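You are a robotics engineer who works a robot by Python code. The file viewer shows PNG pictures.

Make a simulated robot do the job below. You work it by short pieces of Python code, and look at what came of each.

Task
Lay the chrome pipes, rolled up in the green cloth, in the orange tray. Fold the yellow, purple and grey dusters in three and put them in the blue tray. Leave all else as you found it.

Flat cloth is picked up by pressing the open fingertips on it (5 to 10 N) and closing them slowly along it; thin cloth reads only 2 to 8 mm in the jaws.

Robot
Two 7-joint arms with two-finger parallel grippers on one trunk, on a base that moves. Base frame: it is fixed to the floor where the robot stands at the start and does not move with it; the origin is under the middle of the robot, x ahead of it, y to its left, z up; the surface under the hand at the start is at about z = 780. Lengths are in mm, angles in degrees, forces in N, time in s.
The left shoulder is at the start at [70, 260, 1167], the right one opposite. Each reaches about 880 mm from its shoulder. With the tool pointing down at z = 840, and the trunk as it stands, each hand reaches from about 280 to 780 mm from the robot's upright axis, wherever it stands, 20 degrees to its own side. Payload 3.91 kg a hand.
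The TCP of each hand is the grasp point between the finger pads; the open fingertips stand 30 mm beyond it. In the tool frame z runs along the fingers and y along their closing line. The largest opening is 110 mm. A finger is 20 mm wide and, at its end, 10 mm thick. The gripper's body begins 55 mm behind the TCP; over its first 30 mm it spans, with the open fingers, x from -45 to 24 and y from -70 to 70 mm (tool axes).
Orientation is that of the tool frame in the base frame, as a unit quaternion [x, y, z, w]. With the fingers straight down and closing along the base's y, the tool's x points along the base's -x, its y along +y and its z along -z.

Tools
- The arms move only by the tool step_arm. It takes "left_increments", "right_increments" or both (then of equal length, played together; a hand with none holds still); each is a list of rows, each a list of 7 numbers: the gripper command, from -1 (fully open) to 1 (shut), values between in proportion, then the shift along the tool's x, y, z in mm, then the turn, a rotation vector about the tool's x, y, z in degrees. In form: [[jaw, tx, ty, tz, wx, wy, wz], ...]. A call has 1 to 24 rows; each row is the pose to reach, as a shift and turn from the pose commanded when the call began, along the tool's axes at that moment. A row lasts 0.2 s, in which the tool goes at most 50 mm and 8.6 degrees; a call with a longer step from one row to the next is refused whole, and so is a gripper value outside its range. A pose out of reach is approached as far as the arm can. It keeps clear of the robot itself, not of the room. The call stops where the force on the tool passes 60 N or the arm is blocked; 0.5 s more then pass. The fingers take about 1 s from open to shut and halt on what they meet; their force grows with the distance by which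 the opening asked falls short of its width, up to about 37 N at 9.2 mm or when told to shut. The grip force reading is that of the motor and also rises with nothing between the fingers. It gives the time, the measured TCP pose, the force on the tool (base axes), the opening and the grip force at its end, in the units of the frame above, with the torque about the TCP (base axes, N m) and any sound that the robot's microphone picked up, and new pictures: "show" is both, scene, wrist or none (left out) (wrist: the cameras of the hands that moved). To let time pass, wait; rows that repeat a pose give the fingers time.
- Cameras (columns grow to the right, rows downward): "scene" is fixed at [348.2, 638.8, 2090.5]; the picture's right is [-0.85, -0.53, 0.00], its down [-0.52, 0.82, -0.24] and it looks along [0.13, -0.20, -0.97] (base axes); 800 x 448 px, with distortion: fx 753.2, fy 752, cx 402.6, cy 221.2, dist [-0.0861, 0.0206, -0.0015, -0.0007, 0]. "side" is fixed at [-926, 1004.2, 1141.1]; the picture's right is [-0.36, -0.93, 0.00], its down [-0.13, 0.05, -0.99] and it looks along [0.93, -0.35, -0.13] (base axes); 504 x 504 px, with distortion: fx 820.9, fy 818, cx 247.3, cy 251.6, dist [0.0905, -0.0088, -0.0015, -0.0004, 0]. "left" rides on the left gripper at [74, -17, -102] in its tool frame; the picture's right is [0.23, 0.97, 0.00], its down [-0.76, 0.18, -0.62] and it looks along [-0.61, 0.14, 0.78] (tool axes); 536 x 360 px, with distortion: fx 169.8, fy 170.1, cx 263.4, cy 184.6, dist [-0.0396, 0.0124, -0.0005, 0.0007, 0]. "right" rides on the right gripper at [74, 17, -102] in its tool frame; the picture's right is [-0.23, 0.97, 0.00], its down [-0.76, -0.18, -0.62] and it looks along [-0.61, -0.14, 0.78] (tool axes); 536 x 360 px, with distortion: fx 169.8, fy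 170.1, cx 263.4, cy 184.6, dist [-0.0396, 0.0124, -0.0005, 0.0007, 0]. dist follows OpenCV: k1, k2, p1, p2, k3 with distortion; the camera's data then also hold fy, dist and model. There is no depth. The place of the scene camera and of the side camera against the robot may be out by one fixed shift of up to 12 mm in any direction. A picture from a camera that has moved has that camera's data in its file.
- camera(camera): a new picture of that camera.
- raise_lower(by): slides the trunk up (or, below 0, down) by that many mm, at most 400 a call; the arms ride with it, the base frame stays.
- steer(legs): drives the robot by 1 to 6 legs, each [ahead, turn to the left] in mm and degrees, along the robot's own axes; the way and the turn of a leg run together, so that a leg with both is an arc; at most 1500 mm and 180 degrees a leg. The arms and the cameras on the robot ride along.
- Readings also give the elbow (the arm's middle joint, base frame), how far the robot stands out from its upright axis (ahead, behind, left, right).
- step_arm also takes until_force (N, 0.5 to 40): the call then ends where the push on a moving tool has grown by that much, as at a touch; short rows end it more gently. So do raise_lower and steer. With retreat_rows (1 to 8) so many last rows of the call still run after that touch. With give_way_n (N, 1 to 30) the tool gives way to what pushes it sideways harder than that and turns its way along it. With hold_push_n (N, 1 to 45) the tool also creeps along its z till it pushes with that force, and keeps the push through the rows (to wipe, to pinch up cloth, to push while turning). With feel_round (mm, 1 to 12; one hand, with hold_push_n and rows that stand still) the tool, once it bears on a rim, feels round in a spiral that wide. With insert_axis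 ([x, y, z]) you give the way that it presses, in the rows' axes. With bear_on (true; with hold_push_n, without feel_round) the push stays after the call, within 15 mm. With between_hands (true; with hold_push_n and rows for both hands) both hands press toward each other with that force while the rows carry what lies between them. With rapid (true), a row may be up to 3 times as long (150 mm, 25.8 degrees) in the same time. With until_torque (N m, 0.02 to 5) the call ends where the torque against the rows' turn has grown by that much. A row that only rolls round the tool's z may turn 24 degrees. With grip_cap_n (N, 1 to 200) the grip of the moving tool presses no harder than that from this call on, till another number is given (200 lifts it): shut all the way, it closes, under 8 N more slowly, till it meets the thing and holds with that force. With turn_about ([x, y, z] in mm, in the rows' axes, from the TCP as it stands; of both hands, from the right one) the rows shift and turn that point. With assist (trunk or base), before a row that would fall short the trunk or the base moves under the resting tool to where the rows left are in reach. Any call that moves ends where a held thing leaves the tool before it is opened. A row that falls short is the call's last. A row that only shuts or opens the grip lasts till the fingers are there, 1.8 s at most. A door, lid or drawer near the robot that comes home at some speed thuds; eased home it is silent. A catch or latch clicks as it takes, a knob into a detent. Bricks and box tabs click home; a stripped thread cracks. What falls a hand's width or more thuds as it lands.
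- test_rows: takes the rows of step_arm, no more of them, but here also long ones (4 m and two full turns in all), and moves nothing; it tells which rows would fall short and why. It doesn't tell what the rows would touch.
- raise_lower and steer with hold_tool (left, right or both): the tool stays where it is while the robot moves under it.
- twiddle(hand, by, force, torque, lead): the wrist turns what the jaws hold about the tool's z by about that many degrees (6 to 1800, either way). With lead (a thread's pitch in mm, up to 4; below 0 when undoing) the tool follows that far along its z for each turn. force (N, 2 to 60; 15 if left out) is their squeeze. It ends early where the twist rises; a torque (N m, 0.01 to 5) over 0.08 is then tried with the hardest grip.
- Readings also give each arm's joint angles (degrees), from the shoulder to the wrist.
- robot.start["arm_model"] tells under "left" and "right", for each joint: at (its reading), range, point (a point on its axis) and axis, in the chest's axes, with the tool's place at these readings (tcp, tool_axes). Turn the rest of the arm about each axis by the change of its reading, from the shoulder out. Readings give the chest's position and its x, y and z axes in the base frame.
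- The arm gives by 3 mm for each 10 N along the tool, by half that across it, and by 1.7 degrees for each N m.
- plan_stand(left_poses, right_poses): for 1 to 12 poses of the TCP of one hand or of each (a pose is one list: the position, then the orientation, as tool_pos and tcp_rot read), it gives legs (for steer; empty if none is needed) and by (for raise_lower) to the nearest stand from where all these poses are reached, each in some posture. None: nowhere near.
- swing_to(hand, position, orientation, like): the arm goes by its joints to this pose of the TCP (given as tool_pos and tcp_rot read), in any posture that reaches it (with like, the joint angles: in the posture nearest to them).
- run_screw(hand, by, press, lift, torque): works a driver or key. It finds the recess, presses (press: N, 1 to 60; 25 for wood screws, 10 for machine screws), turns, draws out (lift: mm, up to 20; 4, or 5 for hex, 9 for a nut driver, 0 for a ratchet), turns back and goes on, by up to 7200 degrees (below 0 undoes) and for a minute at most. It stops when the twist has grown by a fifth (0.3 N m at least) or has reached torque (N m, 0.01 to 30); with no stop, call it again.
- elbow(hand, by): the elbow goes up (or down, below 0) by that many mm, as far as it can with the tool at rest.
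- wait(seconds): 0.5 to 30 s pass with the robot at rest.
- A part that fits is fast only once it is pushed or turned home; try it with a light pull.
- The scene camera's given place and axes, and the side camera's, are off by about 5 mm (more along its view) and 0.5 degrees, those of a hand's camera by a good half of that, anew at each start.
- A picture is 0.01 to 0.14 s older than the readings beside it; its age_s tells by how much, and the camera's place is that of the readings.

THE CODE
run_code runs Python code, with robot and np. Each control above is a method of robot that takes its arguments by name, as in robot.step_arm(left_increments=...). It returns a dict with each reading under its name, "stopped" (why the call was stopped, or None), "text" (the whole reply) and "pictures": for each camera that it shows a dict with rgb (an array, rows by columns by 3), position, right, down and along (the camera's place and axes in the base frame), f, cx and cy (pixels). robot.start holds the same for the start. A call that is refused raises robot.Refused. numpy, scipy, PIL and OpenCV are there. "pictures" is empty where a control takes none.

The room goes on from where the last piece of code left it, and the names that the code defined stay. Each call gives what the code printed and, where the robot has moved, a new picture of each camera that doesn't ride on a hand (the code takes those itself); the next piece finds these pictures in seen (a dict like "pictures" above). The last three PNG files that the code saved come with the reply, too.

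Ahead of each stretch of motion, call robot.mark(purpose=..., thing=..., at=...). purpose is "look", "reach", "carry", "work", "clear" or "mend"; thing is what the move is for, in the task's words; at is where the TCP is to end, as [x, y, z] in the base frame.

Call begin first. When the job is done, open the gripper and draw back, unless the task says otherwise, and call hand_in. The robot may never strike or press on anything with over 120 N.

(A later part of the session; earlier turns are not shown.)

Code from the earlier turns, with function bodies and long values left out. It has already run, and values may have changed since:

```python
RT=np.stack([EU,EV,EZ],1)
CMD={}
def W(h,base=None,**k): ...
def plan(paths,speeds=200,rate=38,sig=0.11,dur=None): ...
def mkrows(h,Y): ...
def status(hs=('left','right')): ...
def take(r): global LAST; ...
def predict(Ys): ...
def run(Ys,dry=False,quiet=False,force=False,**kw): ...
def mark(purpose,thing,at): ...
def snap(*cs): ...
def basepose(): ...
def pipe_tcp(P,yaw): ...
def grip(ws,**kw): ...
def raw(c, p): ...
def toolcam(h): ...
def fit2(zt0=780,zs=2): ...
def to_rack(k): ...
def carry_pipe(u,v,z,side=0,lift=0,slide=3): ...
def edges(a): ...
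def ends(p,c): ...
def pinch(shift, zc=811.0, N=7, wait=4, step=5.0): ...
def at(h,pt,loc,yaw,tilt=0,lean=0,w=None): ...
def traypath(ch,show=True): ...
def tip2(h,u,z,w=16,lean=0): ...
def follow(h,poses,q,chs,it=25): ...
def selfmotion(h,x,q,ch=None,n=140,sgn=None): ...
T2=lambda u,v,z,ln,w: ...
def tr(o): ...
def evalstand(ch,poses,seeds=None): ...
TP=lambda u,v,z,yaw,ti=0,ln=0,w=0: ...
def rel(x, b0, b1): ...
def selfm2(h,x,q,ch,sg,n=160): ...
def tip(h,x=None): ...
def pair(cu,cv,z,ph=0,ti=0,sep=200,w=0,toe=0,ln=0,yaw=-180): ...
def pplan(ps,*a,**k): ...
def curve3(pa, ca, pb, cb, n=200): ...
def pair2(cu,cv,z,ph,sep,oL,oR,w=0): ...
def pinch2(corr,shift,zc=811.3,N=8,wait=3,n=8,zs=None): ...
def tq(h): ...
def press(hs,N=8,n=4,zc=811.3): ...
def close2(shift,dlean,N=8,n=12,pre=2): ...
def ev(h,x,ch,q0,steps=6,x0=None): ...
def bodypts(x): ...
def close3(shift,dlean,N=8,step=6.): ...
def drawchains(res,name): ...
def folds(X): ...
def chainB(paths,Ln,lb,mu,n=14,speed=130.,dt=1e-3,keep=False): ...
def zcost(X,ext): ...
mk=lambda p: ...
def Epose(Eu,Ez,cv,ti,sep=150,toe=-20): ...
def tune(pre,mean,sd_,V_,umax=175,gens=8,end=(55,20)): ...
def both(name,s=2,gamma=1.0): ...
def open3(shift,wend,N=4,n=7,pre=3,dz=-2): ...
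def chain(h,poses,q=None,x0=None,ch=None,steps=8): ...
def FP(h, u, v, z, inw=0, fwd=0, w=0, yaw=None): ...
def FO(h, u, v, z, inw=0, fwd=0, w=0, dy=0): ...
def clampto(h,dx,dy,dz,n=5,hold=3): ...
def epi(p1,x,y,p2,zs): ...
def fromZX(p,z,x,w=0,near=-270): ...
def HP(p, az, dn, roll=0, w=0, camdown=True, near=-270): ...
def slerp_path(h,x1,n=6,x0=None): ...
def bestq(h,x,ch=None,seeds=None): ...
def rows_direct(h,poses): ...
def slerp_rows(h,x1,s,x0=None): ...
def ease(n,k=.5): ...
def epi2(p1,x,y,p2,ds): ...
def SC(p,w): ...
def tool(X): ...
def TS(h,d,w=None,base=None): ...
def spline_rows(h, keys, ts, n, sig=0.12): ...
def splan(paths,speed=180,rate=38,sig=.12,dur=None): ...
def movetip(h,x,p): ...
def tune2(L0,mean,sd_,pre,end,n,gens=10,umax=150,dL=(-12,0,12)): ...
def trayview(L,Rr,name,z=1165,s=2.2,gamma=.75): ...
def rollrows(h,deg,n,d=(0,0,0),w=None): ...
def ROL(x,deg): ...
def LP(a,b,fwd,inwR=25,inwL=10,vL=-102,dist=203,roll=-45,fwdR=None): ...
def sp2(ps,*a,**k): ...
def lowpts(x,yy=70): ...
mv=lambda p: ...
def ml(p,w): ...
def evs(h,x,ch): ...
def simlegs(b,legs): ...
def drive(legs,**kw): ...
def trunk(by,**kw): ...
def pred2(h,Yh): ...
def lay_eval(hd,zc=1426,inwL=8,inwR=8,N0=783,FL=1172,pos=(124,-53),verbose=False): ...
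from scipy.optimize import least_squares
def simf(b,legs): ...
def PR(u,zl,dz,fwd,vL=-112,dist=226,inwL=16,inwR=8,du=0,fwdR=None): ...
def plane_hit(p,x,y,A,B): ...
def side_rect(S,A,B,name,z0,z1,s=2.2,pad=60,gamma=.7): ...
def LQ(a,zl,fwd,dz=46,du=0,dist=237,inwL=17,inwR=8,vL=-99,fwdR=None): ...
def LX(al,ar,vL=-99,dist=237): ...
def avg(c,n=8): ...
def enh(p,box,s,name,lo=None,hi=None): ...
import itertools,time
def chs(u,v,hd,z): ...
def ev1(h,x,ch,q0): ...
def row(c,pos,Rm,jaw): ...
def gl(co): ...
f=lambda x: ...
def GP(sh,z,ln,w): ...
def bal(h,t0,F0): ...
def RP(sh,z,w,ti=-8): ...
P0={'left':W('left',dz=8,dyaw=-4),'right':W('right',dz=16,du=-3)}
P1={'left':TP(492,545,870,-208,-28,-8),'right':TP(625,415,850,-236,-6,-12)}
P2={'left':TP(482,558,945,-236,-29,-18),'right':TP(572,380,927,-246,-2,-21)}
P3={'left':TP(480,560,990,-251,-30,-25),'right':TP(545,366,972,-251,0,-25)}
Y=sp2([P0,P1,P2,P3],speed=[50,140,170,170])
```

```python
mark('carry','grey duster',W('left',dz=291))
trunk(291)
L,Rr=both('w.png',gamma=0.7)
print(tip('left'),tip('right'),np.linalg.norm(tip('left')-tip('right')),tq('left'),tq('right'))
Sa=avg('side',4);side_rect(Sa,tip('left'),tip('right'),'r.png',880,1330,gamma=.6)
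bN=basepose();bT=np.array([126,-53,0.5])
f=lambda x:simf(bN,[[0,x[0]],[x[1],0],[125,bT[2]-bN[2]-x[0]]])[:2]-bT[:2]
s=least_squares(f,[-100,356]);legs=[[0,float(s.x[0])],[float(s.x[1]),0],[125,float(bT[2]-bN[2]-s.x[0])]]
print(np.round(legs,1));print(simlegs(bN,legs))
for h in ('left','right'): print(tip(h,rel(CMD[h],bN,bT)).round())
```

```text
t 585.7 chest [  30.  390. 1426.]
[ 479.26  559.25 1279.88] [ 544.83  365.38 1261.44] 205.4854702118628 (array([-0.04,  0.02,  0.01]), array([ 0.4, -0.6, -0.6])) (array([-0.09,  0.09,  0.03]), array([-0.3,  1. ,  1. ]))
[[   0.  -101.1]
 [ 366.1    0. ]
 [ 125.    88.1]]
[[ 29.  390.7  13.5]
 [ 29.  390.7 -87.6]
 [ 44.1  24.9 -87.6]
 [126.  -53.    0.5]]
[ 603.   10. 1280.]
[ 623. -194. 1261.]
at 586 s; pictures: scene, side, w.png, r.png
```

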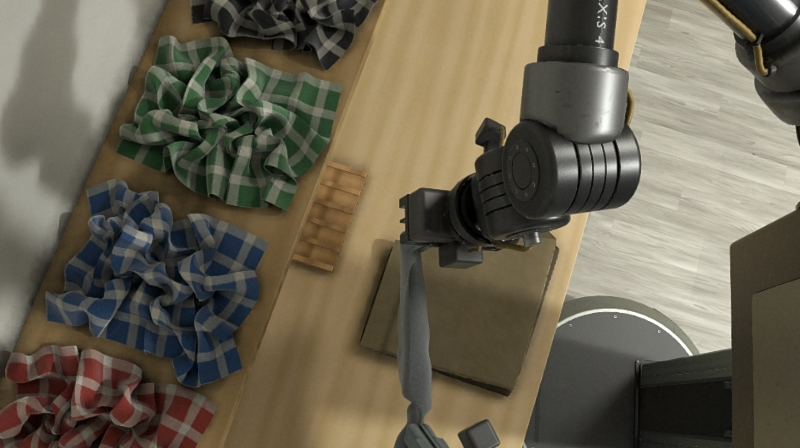

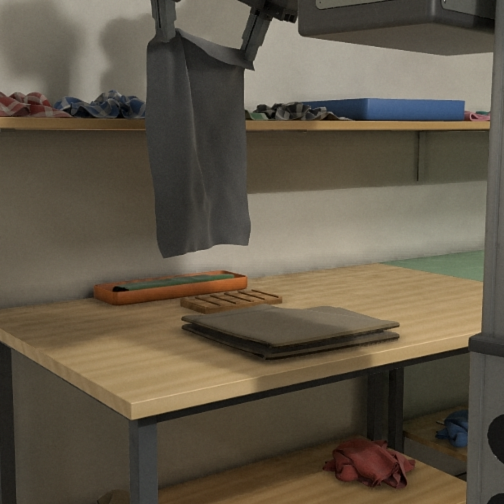

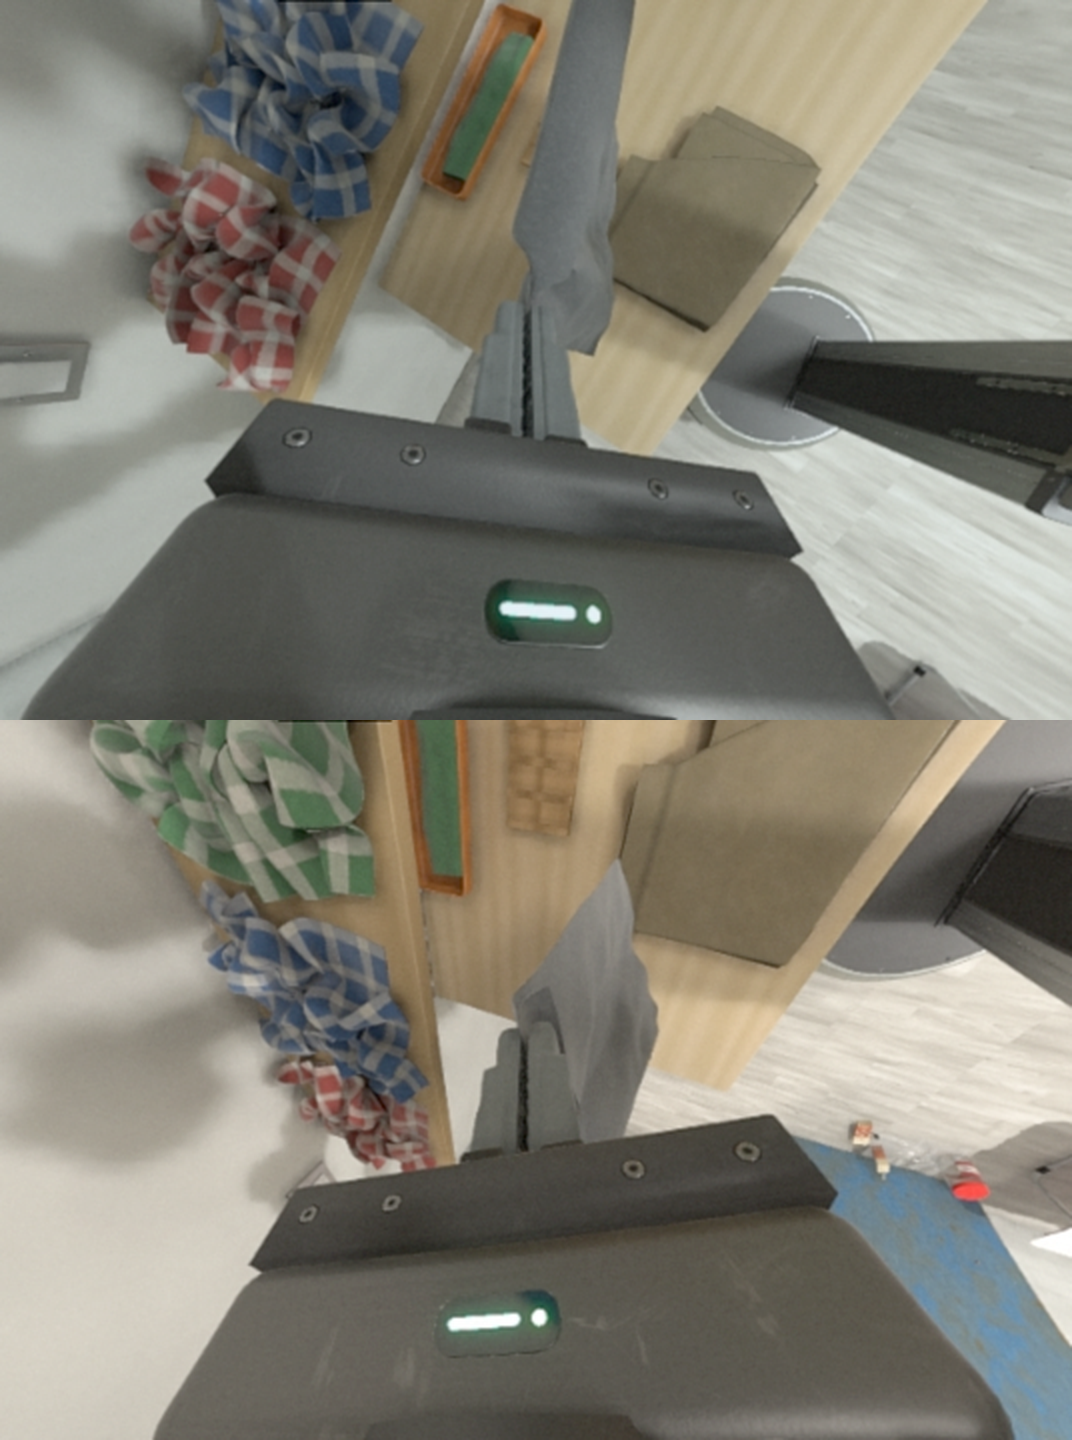

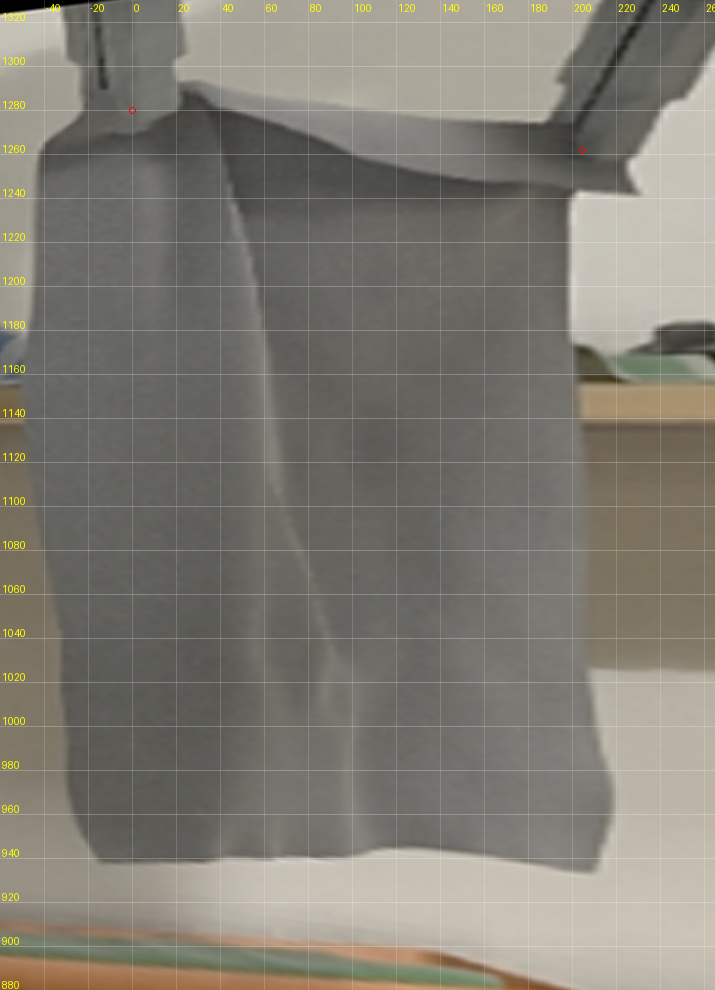

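```python
mark('carry','grey duster',rel(CMD['left'],bN,bT))
drive(legs)
L,Rr=both('w.png',gamma=0.7)
print(tip('left'),tip('right'),np.linalg.norm(tip('left')-tip('right')));status()
```

```text
t 597.0 base [121.7 -52.7  -0.8]
[ 602.96   -2.   1280.68] [ 618.04 -206.13 1261.86] 205.54734697668826
left at [ 591.01   11.95 1304.4 ] [-265.41  -29.7   -24.48] w 2.1 gf 37.1 F [ 0.44 -0.73 -0.4 ] q [116, 30, -102, 134, -54, -14, -77] shelf (163, 'body')
right at [ 605.53 -207.28 1289.1 ] [-265.02    0.1   -24.76] w 2.1 gf 37.0 F [-0.2   0.87  0.5 ] q [124, 22, -110, 130, -69, -5, 100] shelf (157, 'body')
at 597 s; pictures: scene, side, w.png
```

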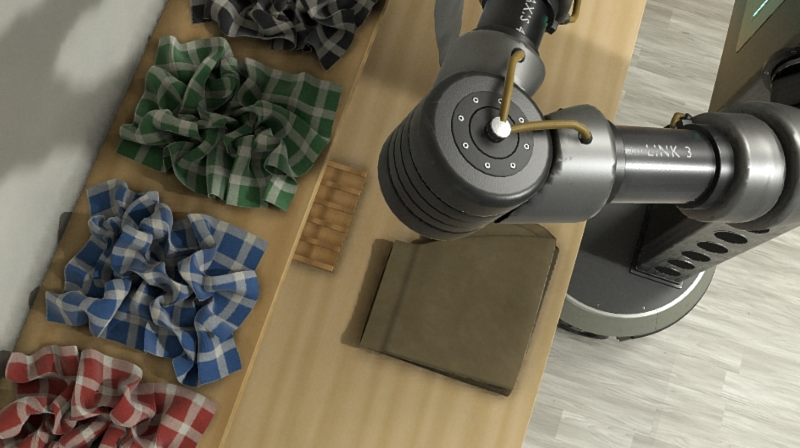

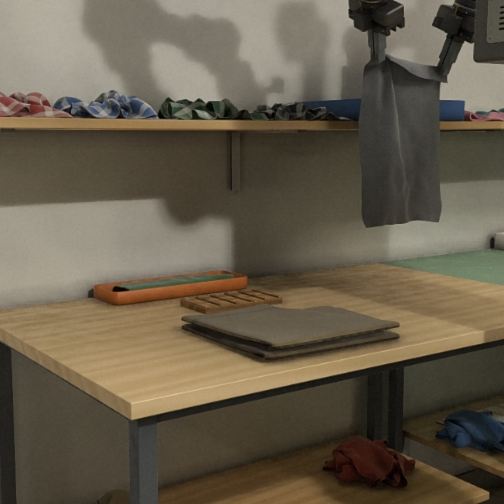

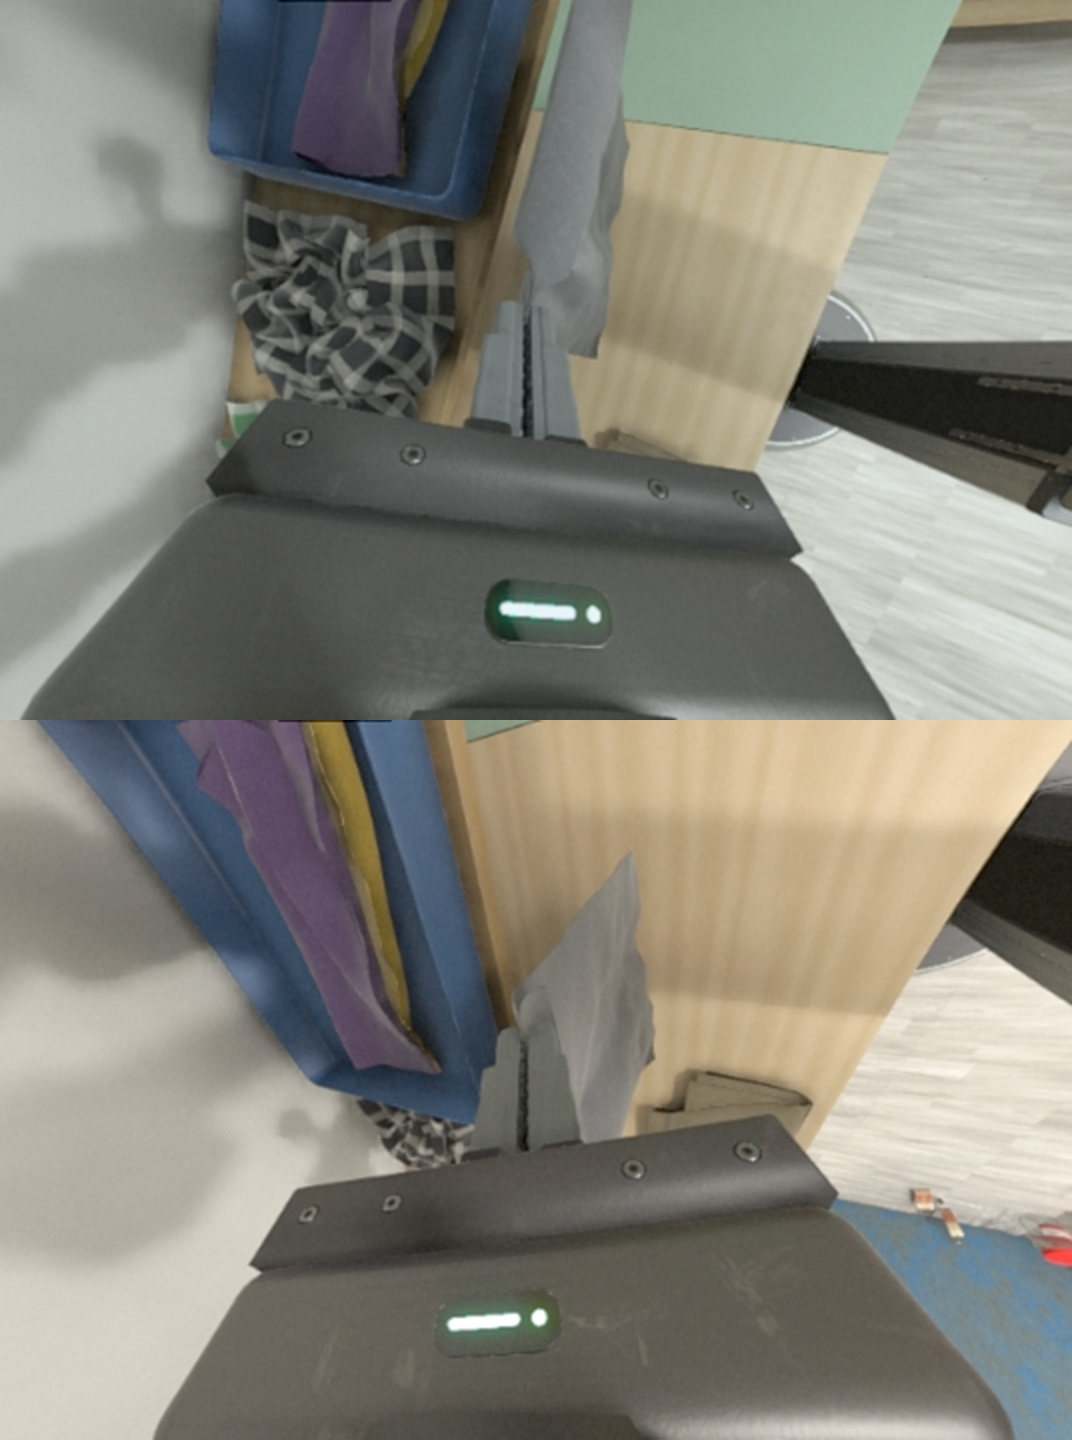

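```python
bN=basepose();N0=778;FL=1182
def LG(al,ar,vL=-126,dist=205): return LX(al,ar,vL=vL,dist=dist)
A1={'left':FO('left',640,-50,1400,26,38,dy=2),'right':FO('right',645,-254,1383,1,38,dy=2)}
A2=PR(690,1560,16,52,vL=-110,dist=205,inwL=21,inwR=2)
A3=PR(740,1588,15,55,vL=-122,dist=205,inwL=19,inwR=2)
A4=PR(880,1584,15,57,vL=-126,dist=205,inwL=19,inwR=2)
g1=[LG((131,383,57,19),(130,368,57,2)),LG((129,358,55,19),(128,343,55,2)),LG((102,329,50,19),(101,314,50,2)),LG((21,248,42,19),(20,233,42,2)),LG((-4,218,38,19),(-5,203,38,2))]
g2=[LG((92,160,40,19),(88,146,40,2)),LG((140,88,42,19),(134,75,42,2))]
g3=[LG((88,84,28,19),(86,74,26,2)),LG((40,52,12,20),(42,46,11,1)),LG((12,24,0,22),(14,22,0,0)),LG((32,2,-1.5,22),(40,0,-1.5,0))]
for h in ('left','right'): chain(h,[p[h] for p in [A1,A2,A3,A4]+g1+g2+g3])
print([lowpts(p['left']) for p in g3])
```

```text
left [ 640.  -50. 1400.] [-268.  -26.  -38.] m 11 20 q [135, 19, -105, 124, -52, -8, -76] elb [ 467.  298. 1679.] shelf (247, 'body')
   left [ 690. -110. 1560.] [-270.  -21.  -52.] m 22 24 q [146, 8, -102, 99, -58, 1, -88] elb [ 418.  225. 1735.] shelf (359, 'body')
   left [ 740. -122. 1588.] [-270.  -19.  -55.] m 25 26 q [144, 3, -104, 85, -57, 2, -97] elb [ 428.  194. 1729.] shelf (371, 'body')
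   left [ 880. -126. 1584.] [-270.  -19.  -57.] m 17 17 q [130, -6, -108, 48, -52, 8, -122] elb [ 487.  131. 1662.] shelf (358, 'body')
   left [ 897. -126. 1565.] [-270.  -19.  -57.] m 16 16 q [127, -7, -108, 45, -50, 7, -124] elb [ 498.  125. 1646.] shelf (339, 'body')
   left [ 896. -126. 1540.] [-270.  -19.  -55.] m 16 17 q [126, -6, -107, 48, -51, 6, -123] elb [ 505.  132. 1638.] shelf (318, 'body')
   left [ 869. -126. 1511.] [-270.  -19.  -50.] m 17 19 q [127, -4, -107, 57, -53, 6, -117] elb [ 505.  147. 1644.] shelf (298, 'body')
   left [ 790. -126. 1430.] [-270.  -19.  -42.] m 20 25 q [128, 2, -108, 82, -53, 1, -99] elb [ 505.  184. 1650.] shelf (232, 'body')
   left [ 765. -126. 1400.] [-270.  -19.  -38.] m 25 26 q [127, 3, -108, 87, -53, 1, -95] elb [ 507.  188. 1647.] shelf (210, 'body')
   left [ 861. -126. 1342.] [-270.  -19.  -40.] m 22 22 q [112, -1, -106, 65, -51, -2, -114] elb [ 551.  166. 1563.] shelf (147, 'body')
   left [ 909. -126. 1270.] [-270.  -19.  -42.] m 20 20 q [101, -3, -103, 52, -47, -7, -128] elb [ 569.  148. 1489.] shelf (72, 'body')
   left [ 859. -126. 1266.] [-270.  -19.  -28.] m 18 18 q [106, -5, -109, 53, -52, 10, -117] elb [ 560.  139. 1521.] shelf (91, 'body')
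   left [ 815. -126. 1234.] [-270.  -20.  -12.] m 16 16 q [106, -7, -116, 50, -52, 29, -112] elb [ 558.  123. 1518.] shelf (79, 'body')
   left [ 790. -126. 1206.] [-270.  -22.    0.] m 13 13 q [104, -10, -124, 43, -48, 46, -108] elb [ 558.  109. 1500.] shelf (61, 'body')
   left [ 810. -126. 1184.] [-270.  -22.    2.] m 8 8 q [100, -15, -137, 31, -36, 58, -101] elb [ 555.   81. 1468.] shelf (38, 'body')
   right [ 645. -254. 1383.] [-268.    1.  -38.] m 13 13 q [144, 29, -119, 131, -63, -2, 96] elb [ 403. -477. 1698.] shelf (245, 'body')
   right [ 690. -314. 1544.] [-270.    2.  -52.] m 14 16 q [154, 38, -114, 116, -68, 2, 76] elb [ 339. -527. 1705.] shelf (353, 'body')
   right [ 740. -326. 1573.] [-270.    2.  -55.] m 16 18 q [151, 36, -115, 104, -66, 0, 66] elb [ 357. -520. 1700.] shelf (363, 'body')
   right [ 880. -330. 1569.] [-270.    2.  -57.] m 19 26 q [135, 27, -113, 73, -58, 0, 47] elb [ 445. -468. 1665.] shelf (348, 'body')
   right [ 896. -330. 1550.] [-270.    2.  -57.] m 26 27 q [132, 27, -112, 71, -57, -2, 45] elb [ 459. -466. 1651.] shelf (329, 'body')
   right [ 895. -330. 1525.] [-270.    2.  -55.] m 27 27 q [130, 28, -112, 73, -57, -2, 46] elb [ 463. -469. 1643.] shelf (308, 'body')
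   right [ 868. -330. 1496.] [-270.    2.  -50.] m 26 26 q [132, 29, -115, 79, -58, 0, 51] elb [ 454. -478. 1647.] shelf (289, 'body')
   right [ 789. -330. 1415.] [-270.    2.  -42.] m 23 23 q [134, 35, -118, 100, -61, -2, 63] elb [ 433. -515. 1641.] shelf (224, 'body')
   right [ 764. -330. 1385.] [-270.    2.  -38.] m 23 23 q [134, 36, -119, 105, -61, -1, 66] elb [ 432. -520. 1637.] shelf (204, 'body')
   right [ 857. -330. 1328.] [-270.    2.  -40.] m 23 27 q [118, 32, -115, 86, -57, -7, 53] elb [ 492. -496. 1573.] shelf (141, 'body')
   right [ 903. -330. 1257.] [-270.    2.  -42.] m 28 32 q [105, 30, -108, 76, -52, -14, 43] elb [ 522. -486. 1503.] shelf (66, 'body')
   right [ 858. -331. 1256.] [-270.    2.  -26.] m 25 25 q [112, 25, -118, 72, -59, 7, 48] elb [ 523. -457. 1547.] shelf (92, 'body')
   right [ 817. -331. 1228.] [-270.    1.  -11.] m 20 20 q [113, 19, -126, 65, -64, 24, 47] elb [ 535. -422. 1549.] shelf (85, 'body')
   right [ 792. -331. 1204.] [-270.    0.    0.] m 15 15 q [110, 13, -132, 56, -69, 37, 41] elb [ 549. -384. 1534.] shelf (71, 'body')
   right [ 818. -331. 1182.] [-270.    0.    2.] m 4 4 q [103, 4, -143, 35, -69, 50, 33] elb [ 566. -328. 1488.] shelf (48, 'body')
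[array([ 767.,  -56., 1291.]), array([ 733.,  -55., 1283.]), array([ 860.,  -52., 1268.]), array([ 882.,  -52., 1244.])]
at 597 s; pictures: none, as the robot has not moved
```

```python
Y=sp2([A1,A2,A3,A4],speed=[190,220,180,130])
print([round(np.linalg.norm(tip('left',a)-tip('right',b))) for a,b in zip(Y['left'],Y['right'])])
mark('carry','grey duster',A4['left'])
run(Y)
L,Rr=both('w.png',gamma=0.8)
Sa=avg('side',4);side_rect(Sa,tip('left')+[14,0,0],tip('right')+[14,0,0],'r.png',1150,1450,gamma=.6)
trayview(L,Rr,'t.png',z=1180)
```

```text
[205, 205, 205, 205, 205, 205, 205, 205, 205, 205, 205, 205, 205, 205, 205, 205, 205]
left at [ 856.21 -115.66 1599.4 ] [-270.15  -19.02  -57.06] w 2.1 gf 37.0 F [-0.1  -0.39 -0.1 ] q [131, -6, -110, 49, -51, 9, -121] shelf (358, 'body')
right at [ 854.83 -331.26 1585.3 ] [-269.61    1.58  -56.97] w 2.1 gf 37.2 F [0.36 1.87 0.4 ] q [135, 28, -113, 73, -58, 0, 46] shelf (348, 'body')
at 602 s; pictures: scene, side, w.png, r.png, t.png
```

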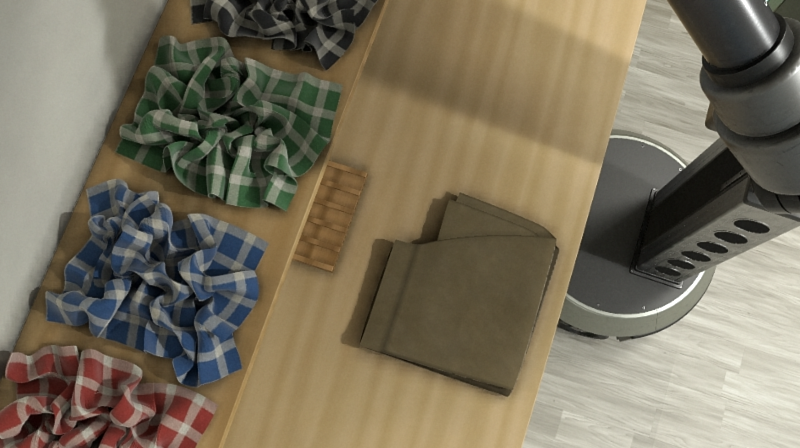

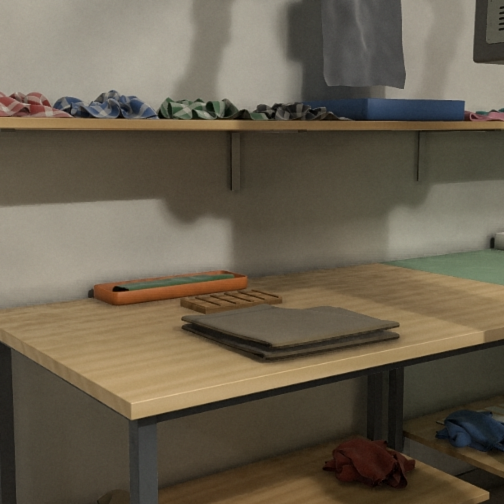

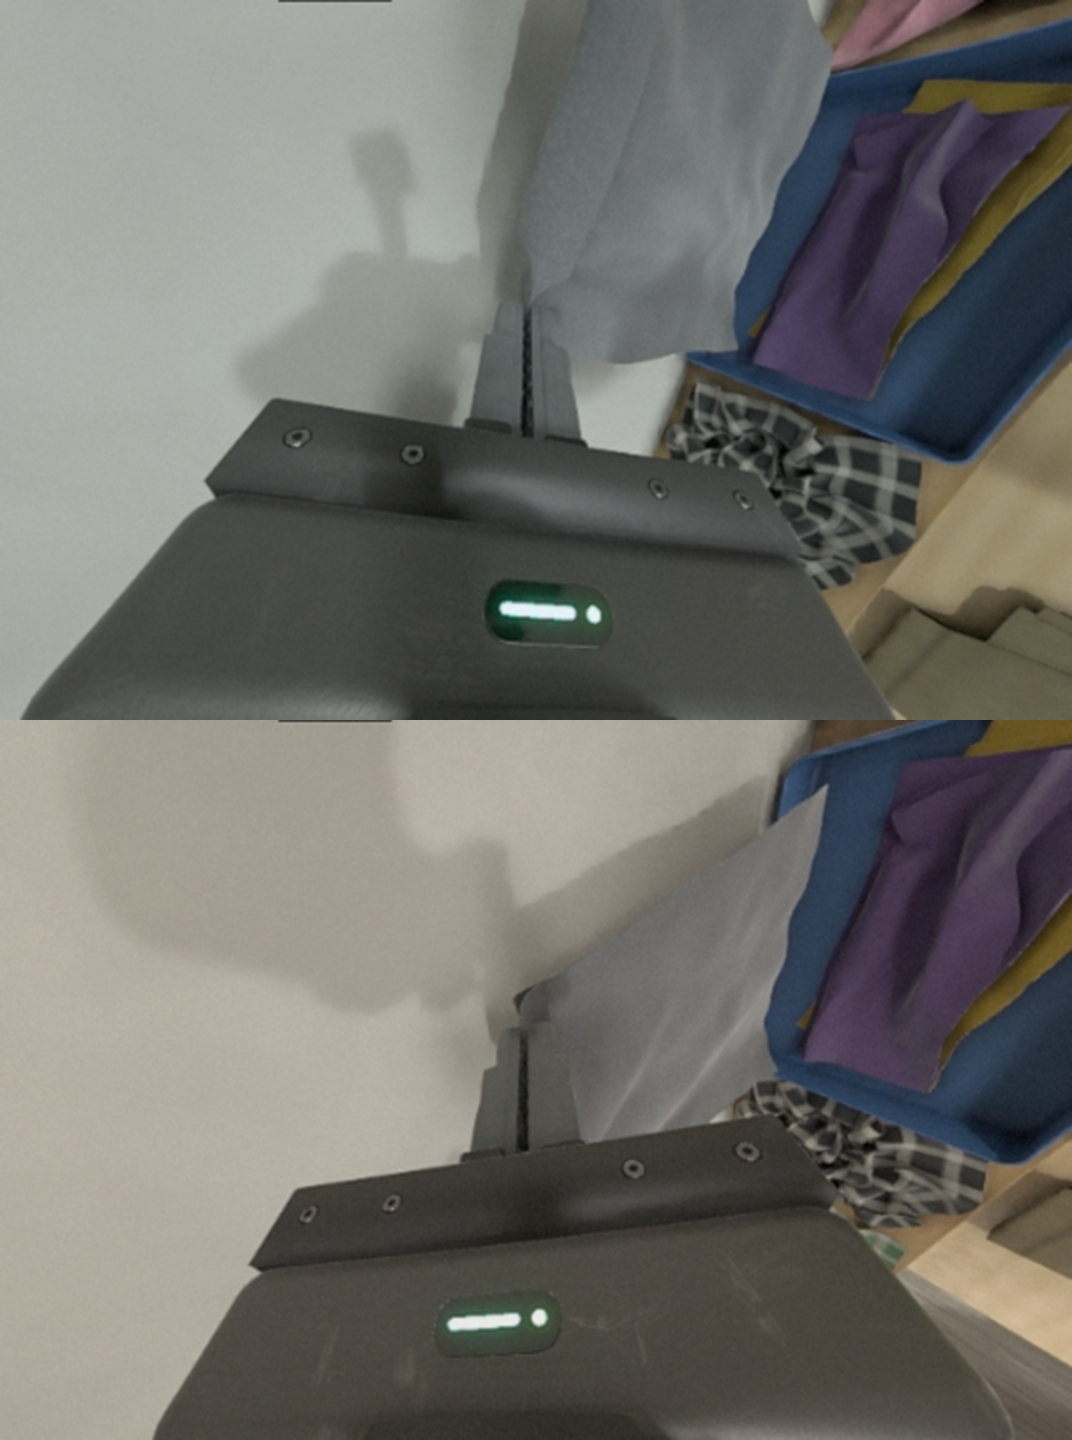

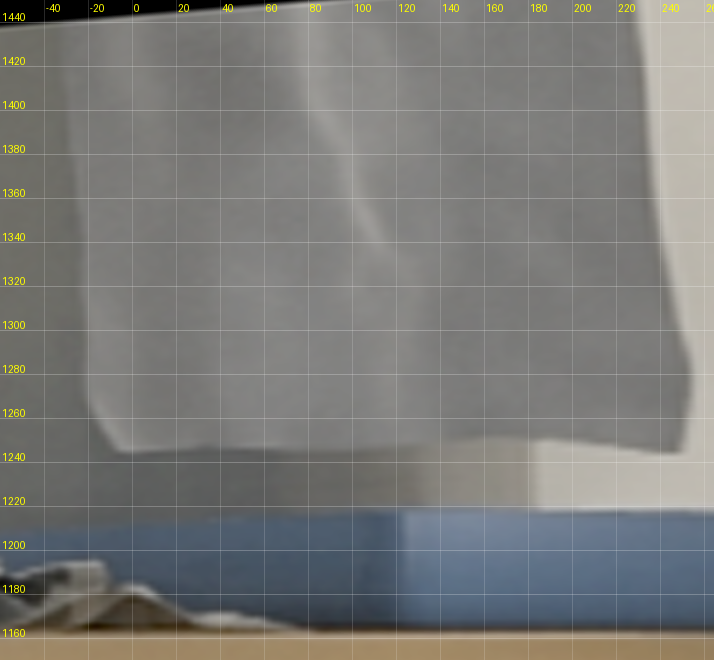

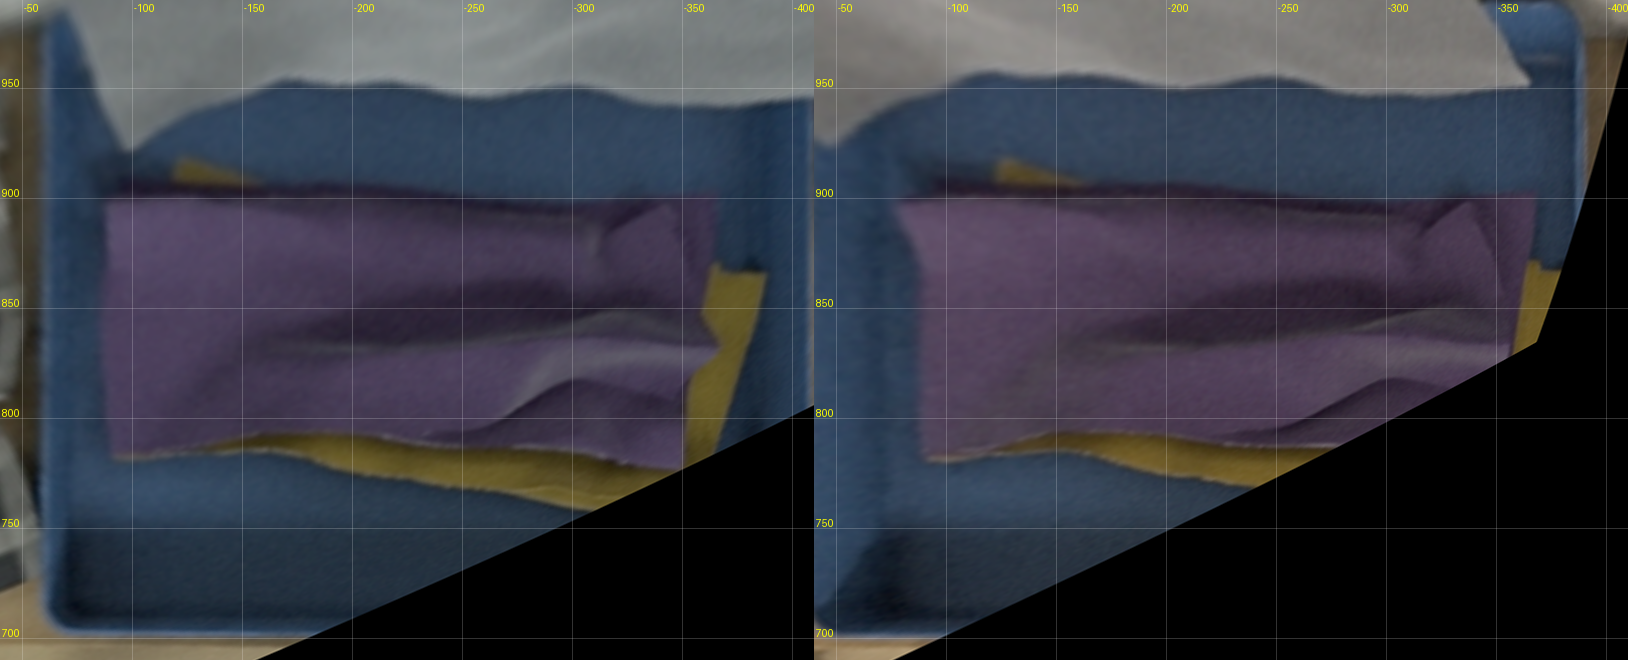

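```python
time.sleep(2.0)
L,Rr=snap('left','right')
trayview(L,Rr,'t.png',z=1246)
print(RT.T@L['position'],RT.T@Rr['position'])
Sa=avg('side',4);side_rect(Sa,tip('left')+[14,0,0],tip('right')+[14,0,0],'r.png',1150,1450,gamma=.6)
```

```text
[ 761.4  -156.66 1679.49] [ 760.57 -411.5  1627.16]
at 603 s; pictures: t.png, r.png
```

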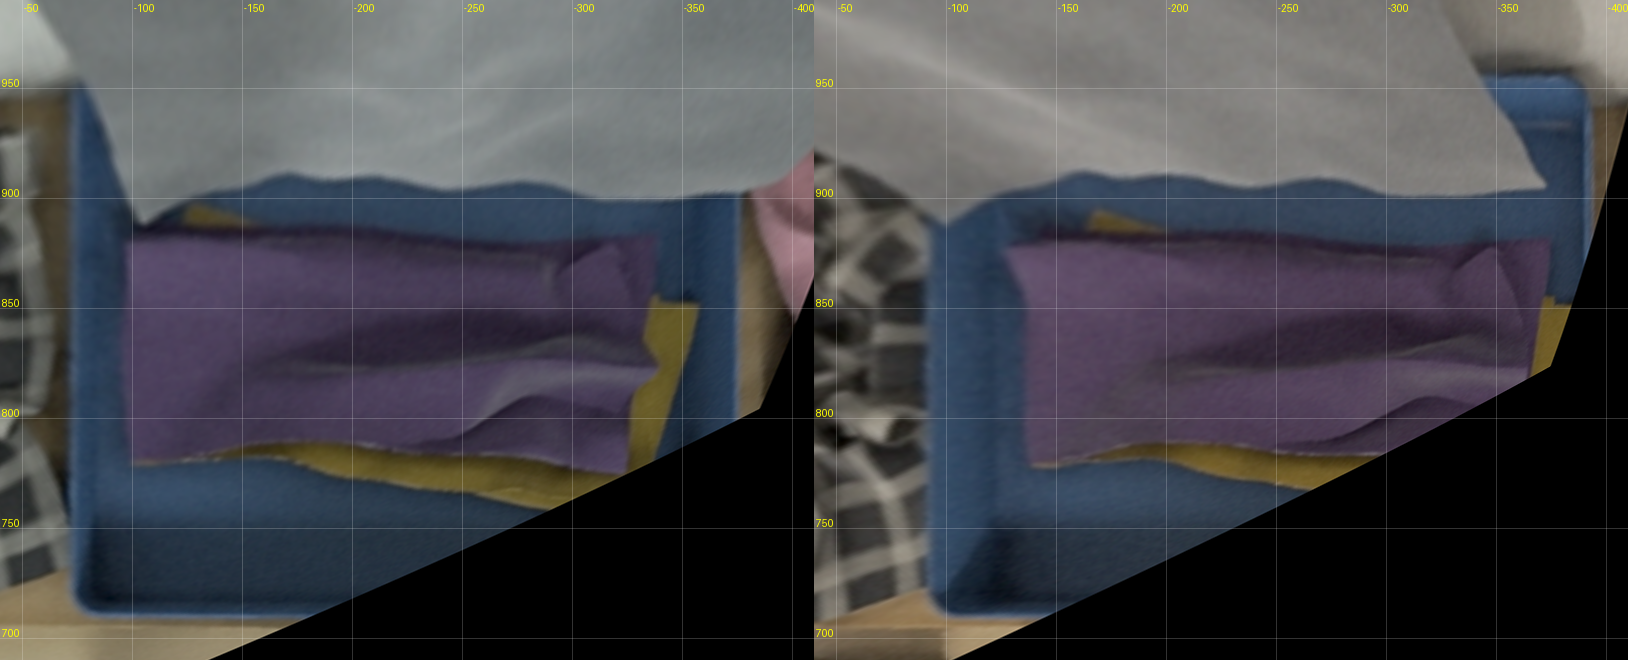

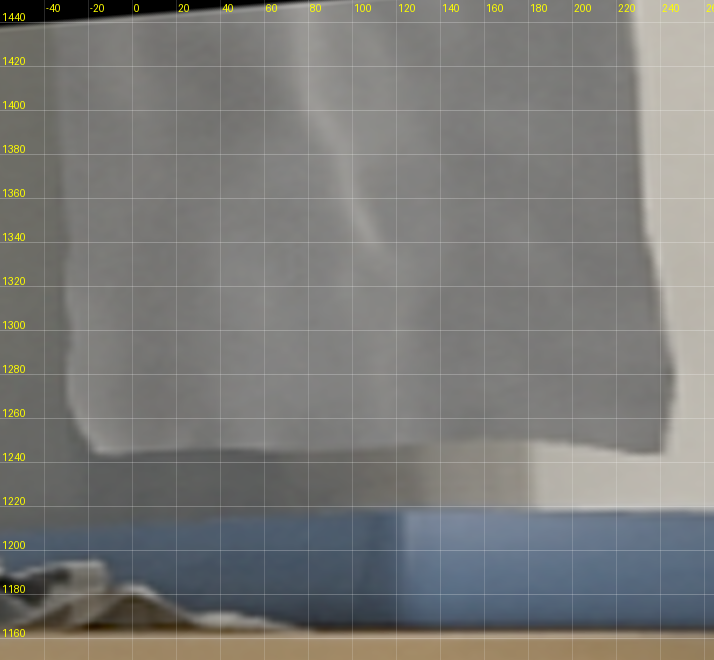

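```python
def LG(al,ar,vL=-116,dist=205): return LX(al,ar,vL=vL,dist=dist)
g1=[LG((123,380,57,19),(123,365,57,2)),LG((121,354,55,19),(121,339,55,2)),LG((95,325,50,19),(95,310,50,2)),LG((16,244,42,19),(16,229,42,2)),LG((-9,214,38,19),(-9,199,38,2))]
Y=sp2(g1,speed=[55,55,100,120,110])
mark('work','grey duster',g1[-1]['left'])
run(Y)
L,Rr=both('w.png',gamma=0.8)
trayview(L,Rr,'t.png',z=1184)
```

```text
left at [ 742.66 -105.77 1417.6 ] [-270.09  -18.73  -38.17] w 2.1 gf 36.4 F [ 0.27 -0.17 -0.2 ] q [124, 5, -102, 89, -59, -3, -96] shelf (206, 'body')
right at [ 741.86 -320.68 1404.4 ] [-270.26    2.07  -38.25] w 2.1 gf 36.7 F [0.24 0.97 0.6 ] q [130, 37, -113, 106, -67, -4, 68] shelf (200, 'body')
at 607 s; pictures: scene, side, w.png, t.png
```

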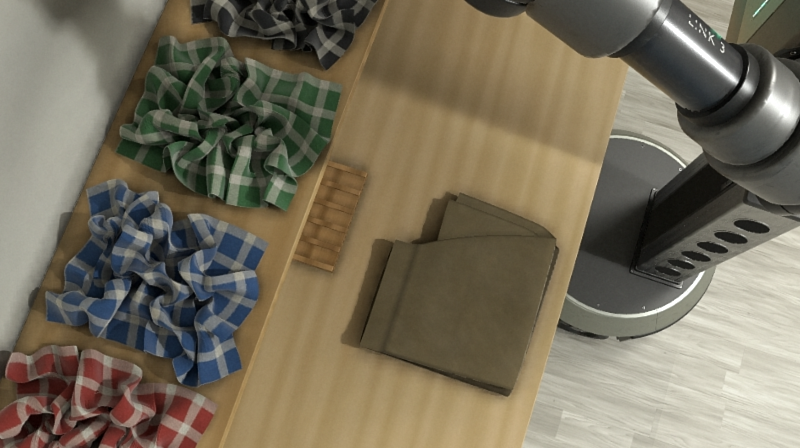

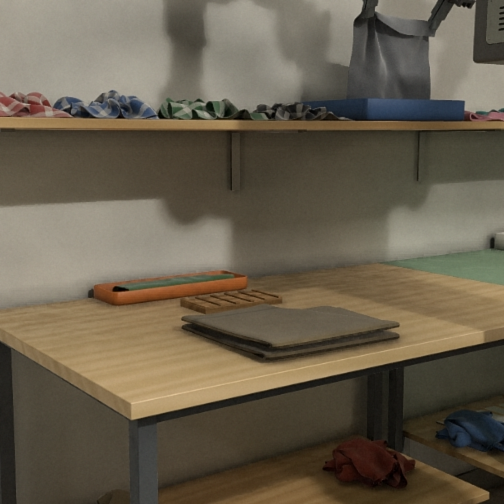

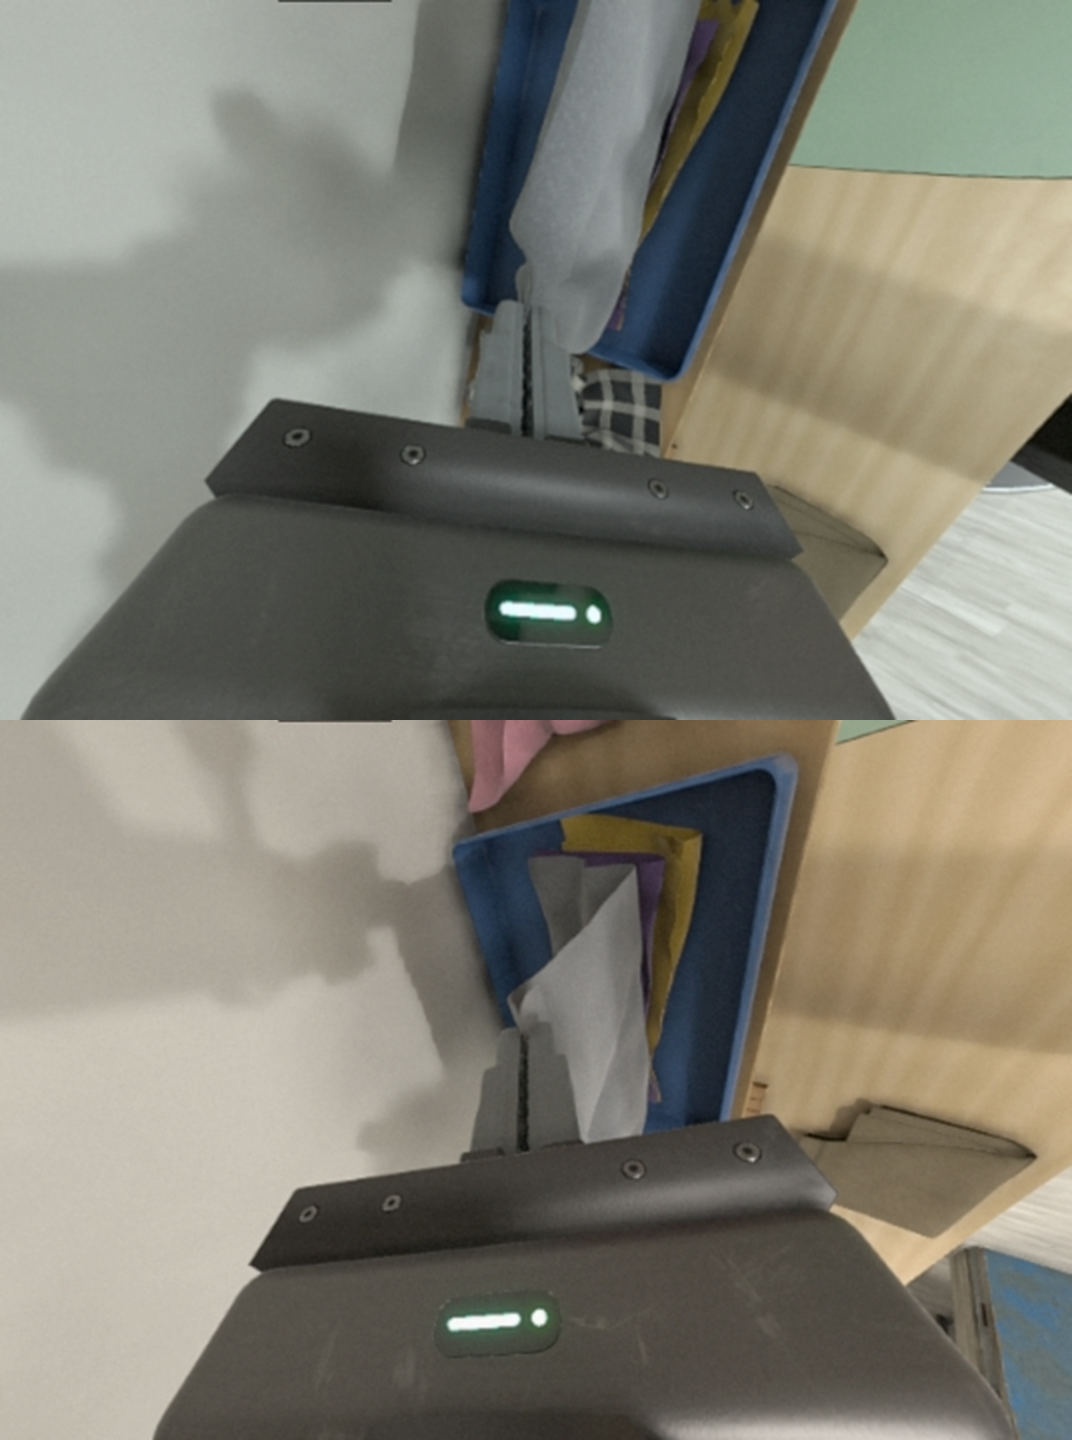

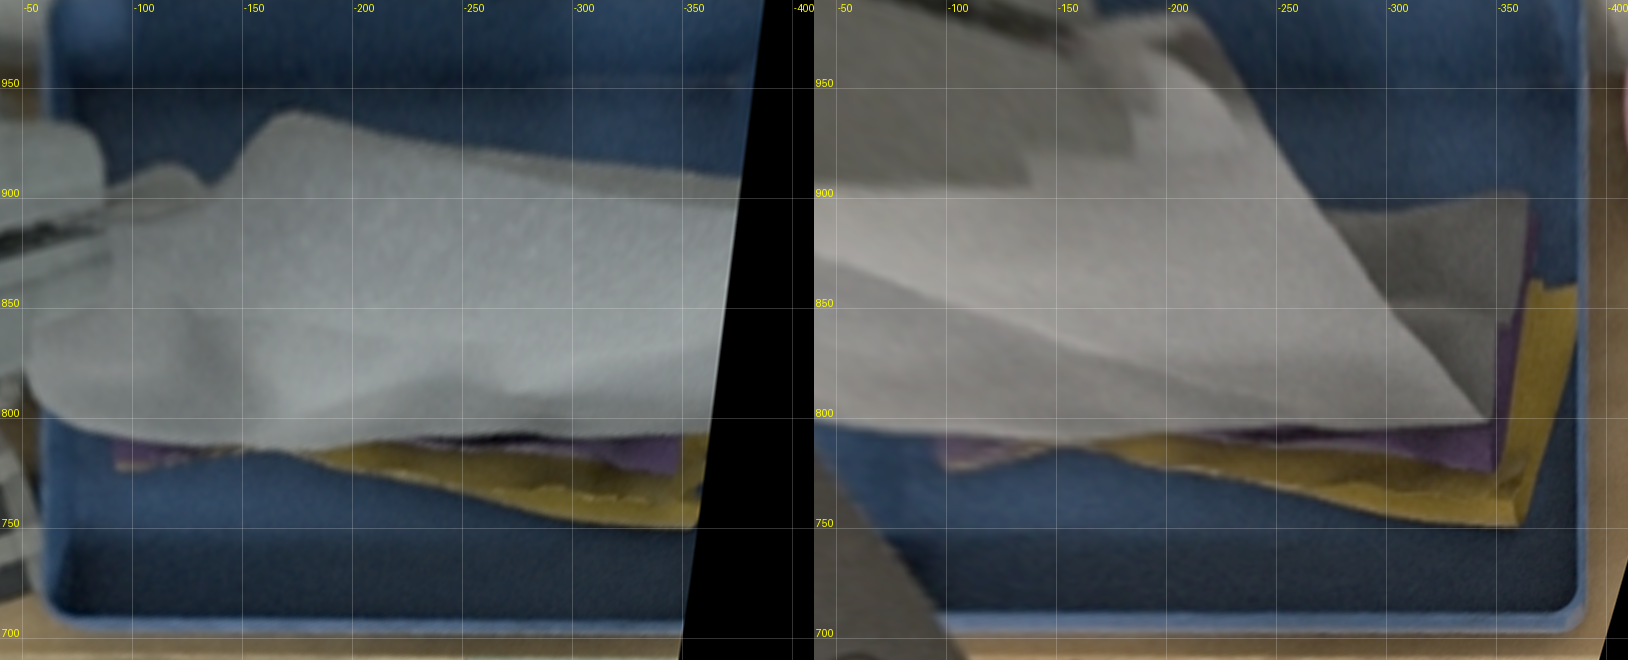

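```python
N0=778
g2=[LG((-21,203,37,19),(-21,187,37,2)),LG((-6,195,37,19),(-6,179,37,2)),LG((90,152,40,19),(87,137,40,2)),LG((138,82,42,19),(132,68,42,2))]
Y=sp2(g2,speed=[60,80,120,100],sig=.1)
mark('work','grey duster',g2[-1]['left'])
run(Y)
L,Rr=both('w.png',gamma=0.8)
trayview(L,Rr,'t.png',z=1188)
```

```text
left at [ 888.03 -105.72 1284.9 ] [-269.84  -19.22  -42.2 ] w 2.1 gf 36.7 F [ 0.24 -0.27  0.2 ] q [105, -3, -114, 57, -40, -3, -119] shelf (66, 'body')
right at [ 880.76 -320.58 1272.1 ] [-270.16    2.04  -41.99] w 2.1 gf 37.0 F [0.09 1.21 0.8 ] q [109, 28, -119, 78, -46, -11, 50] shelf (58, 'body')
at 610 s; pictures: scene, side, w.png, t.png
```

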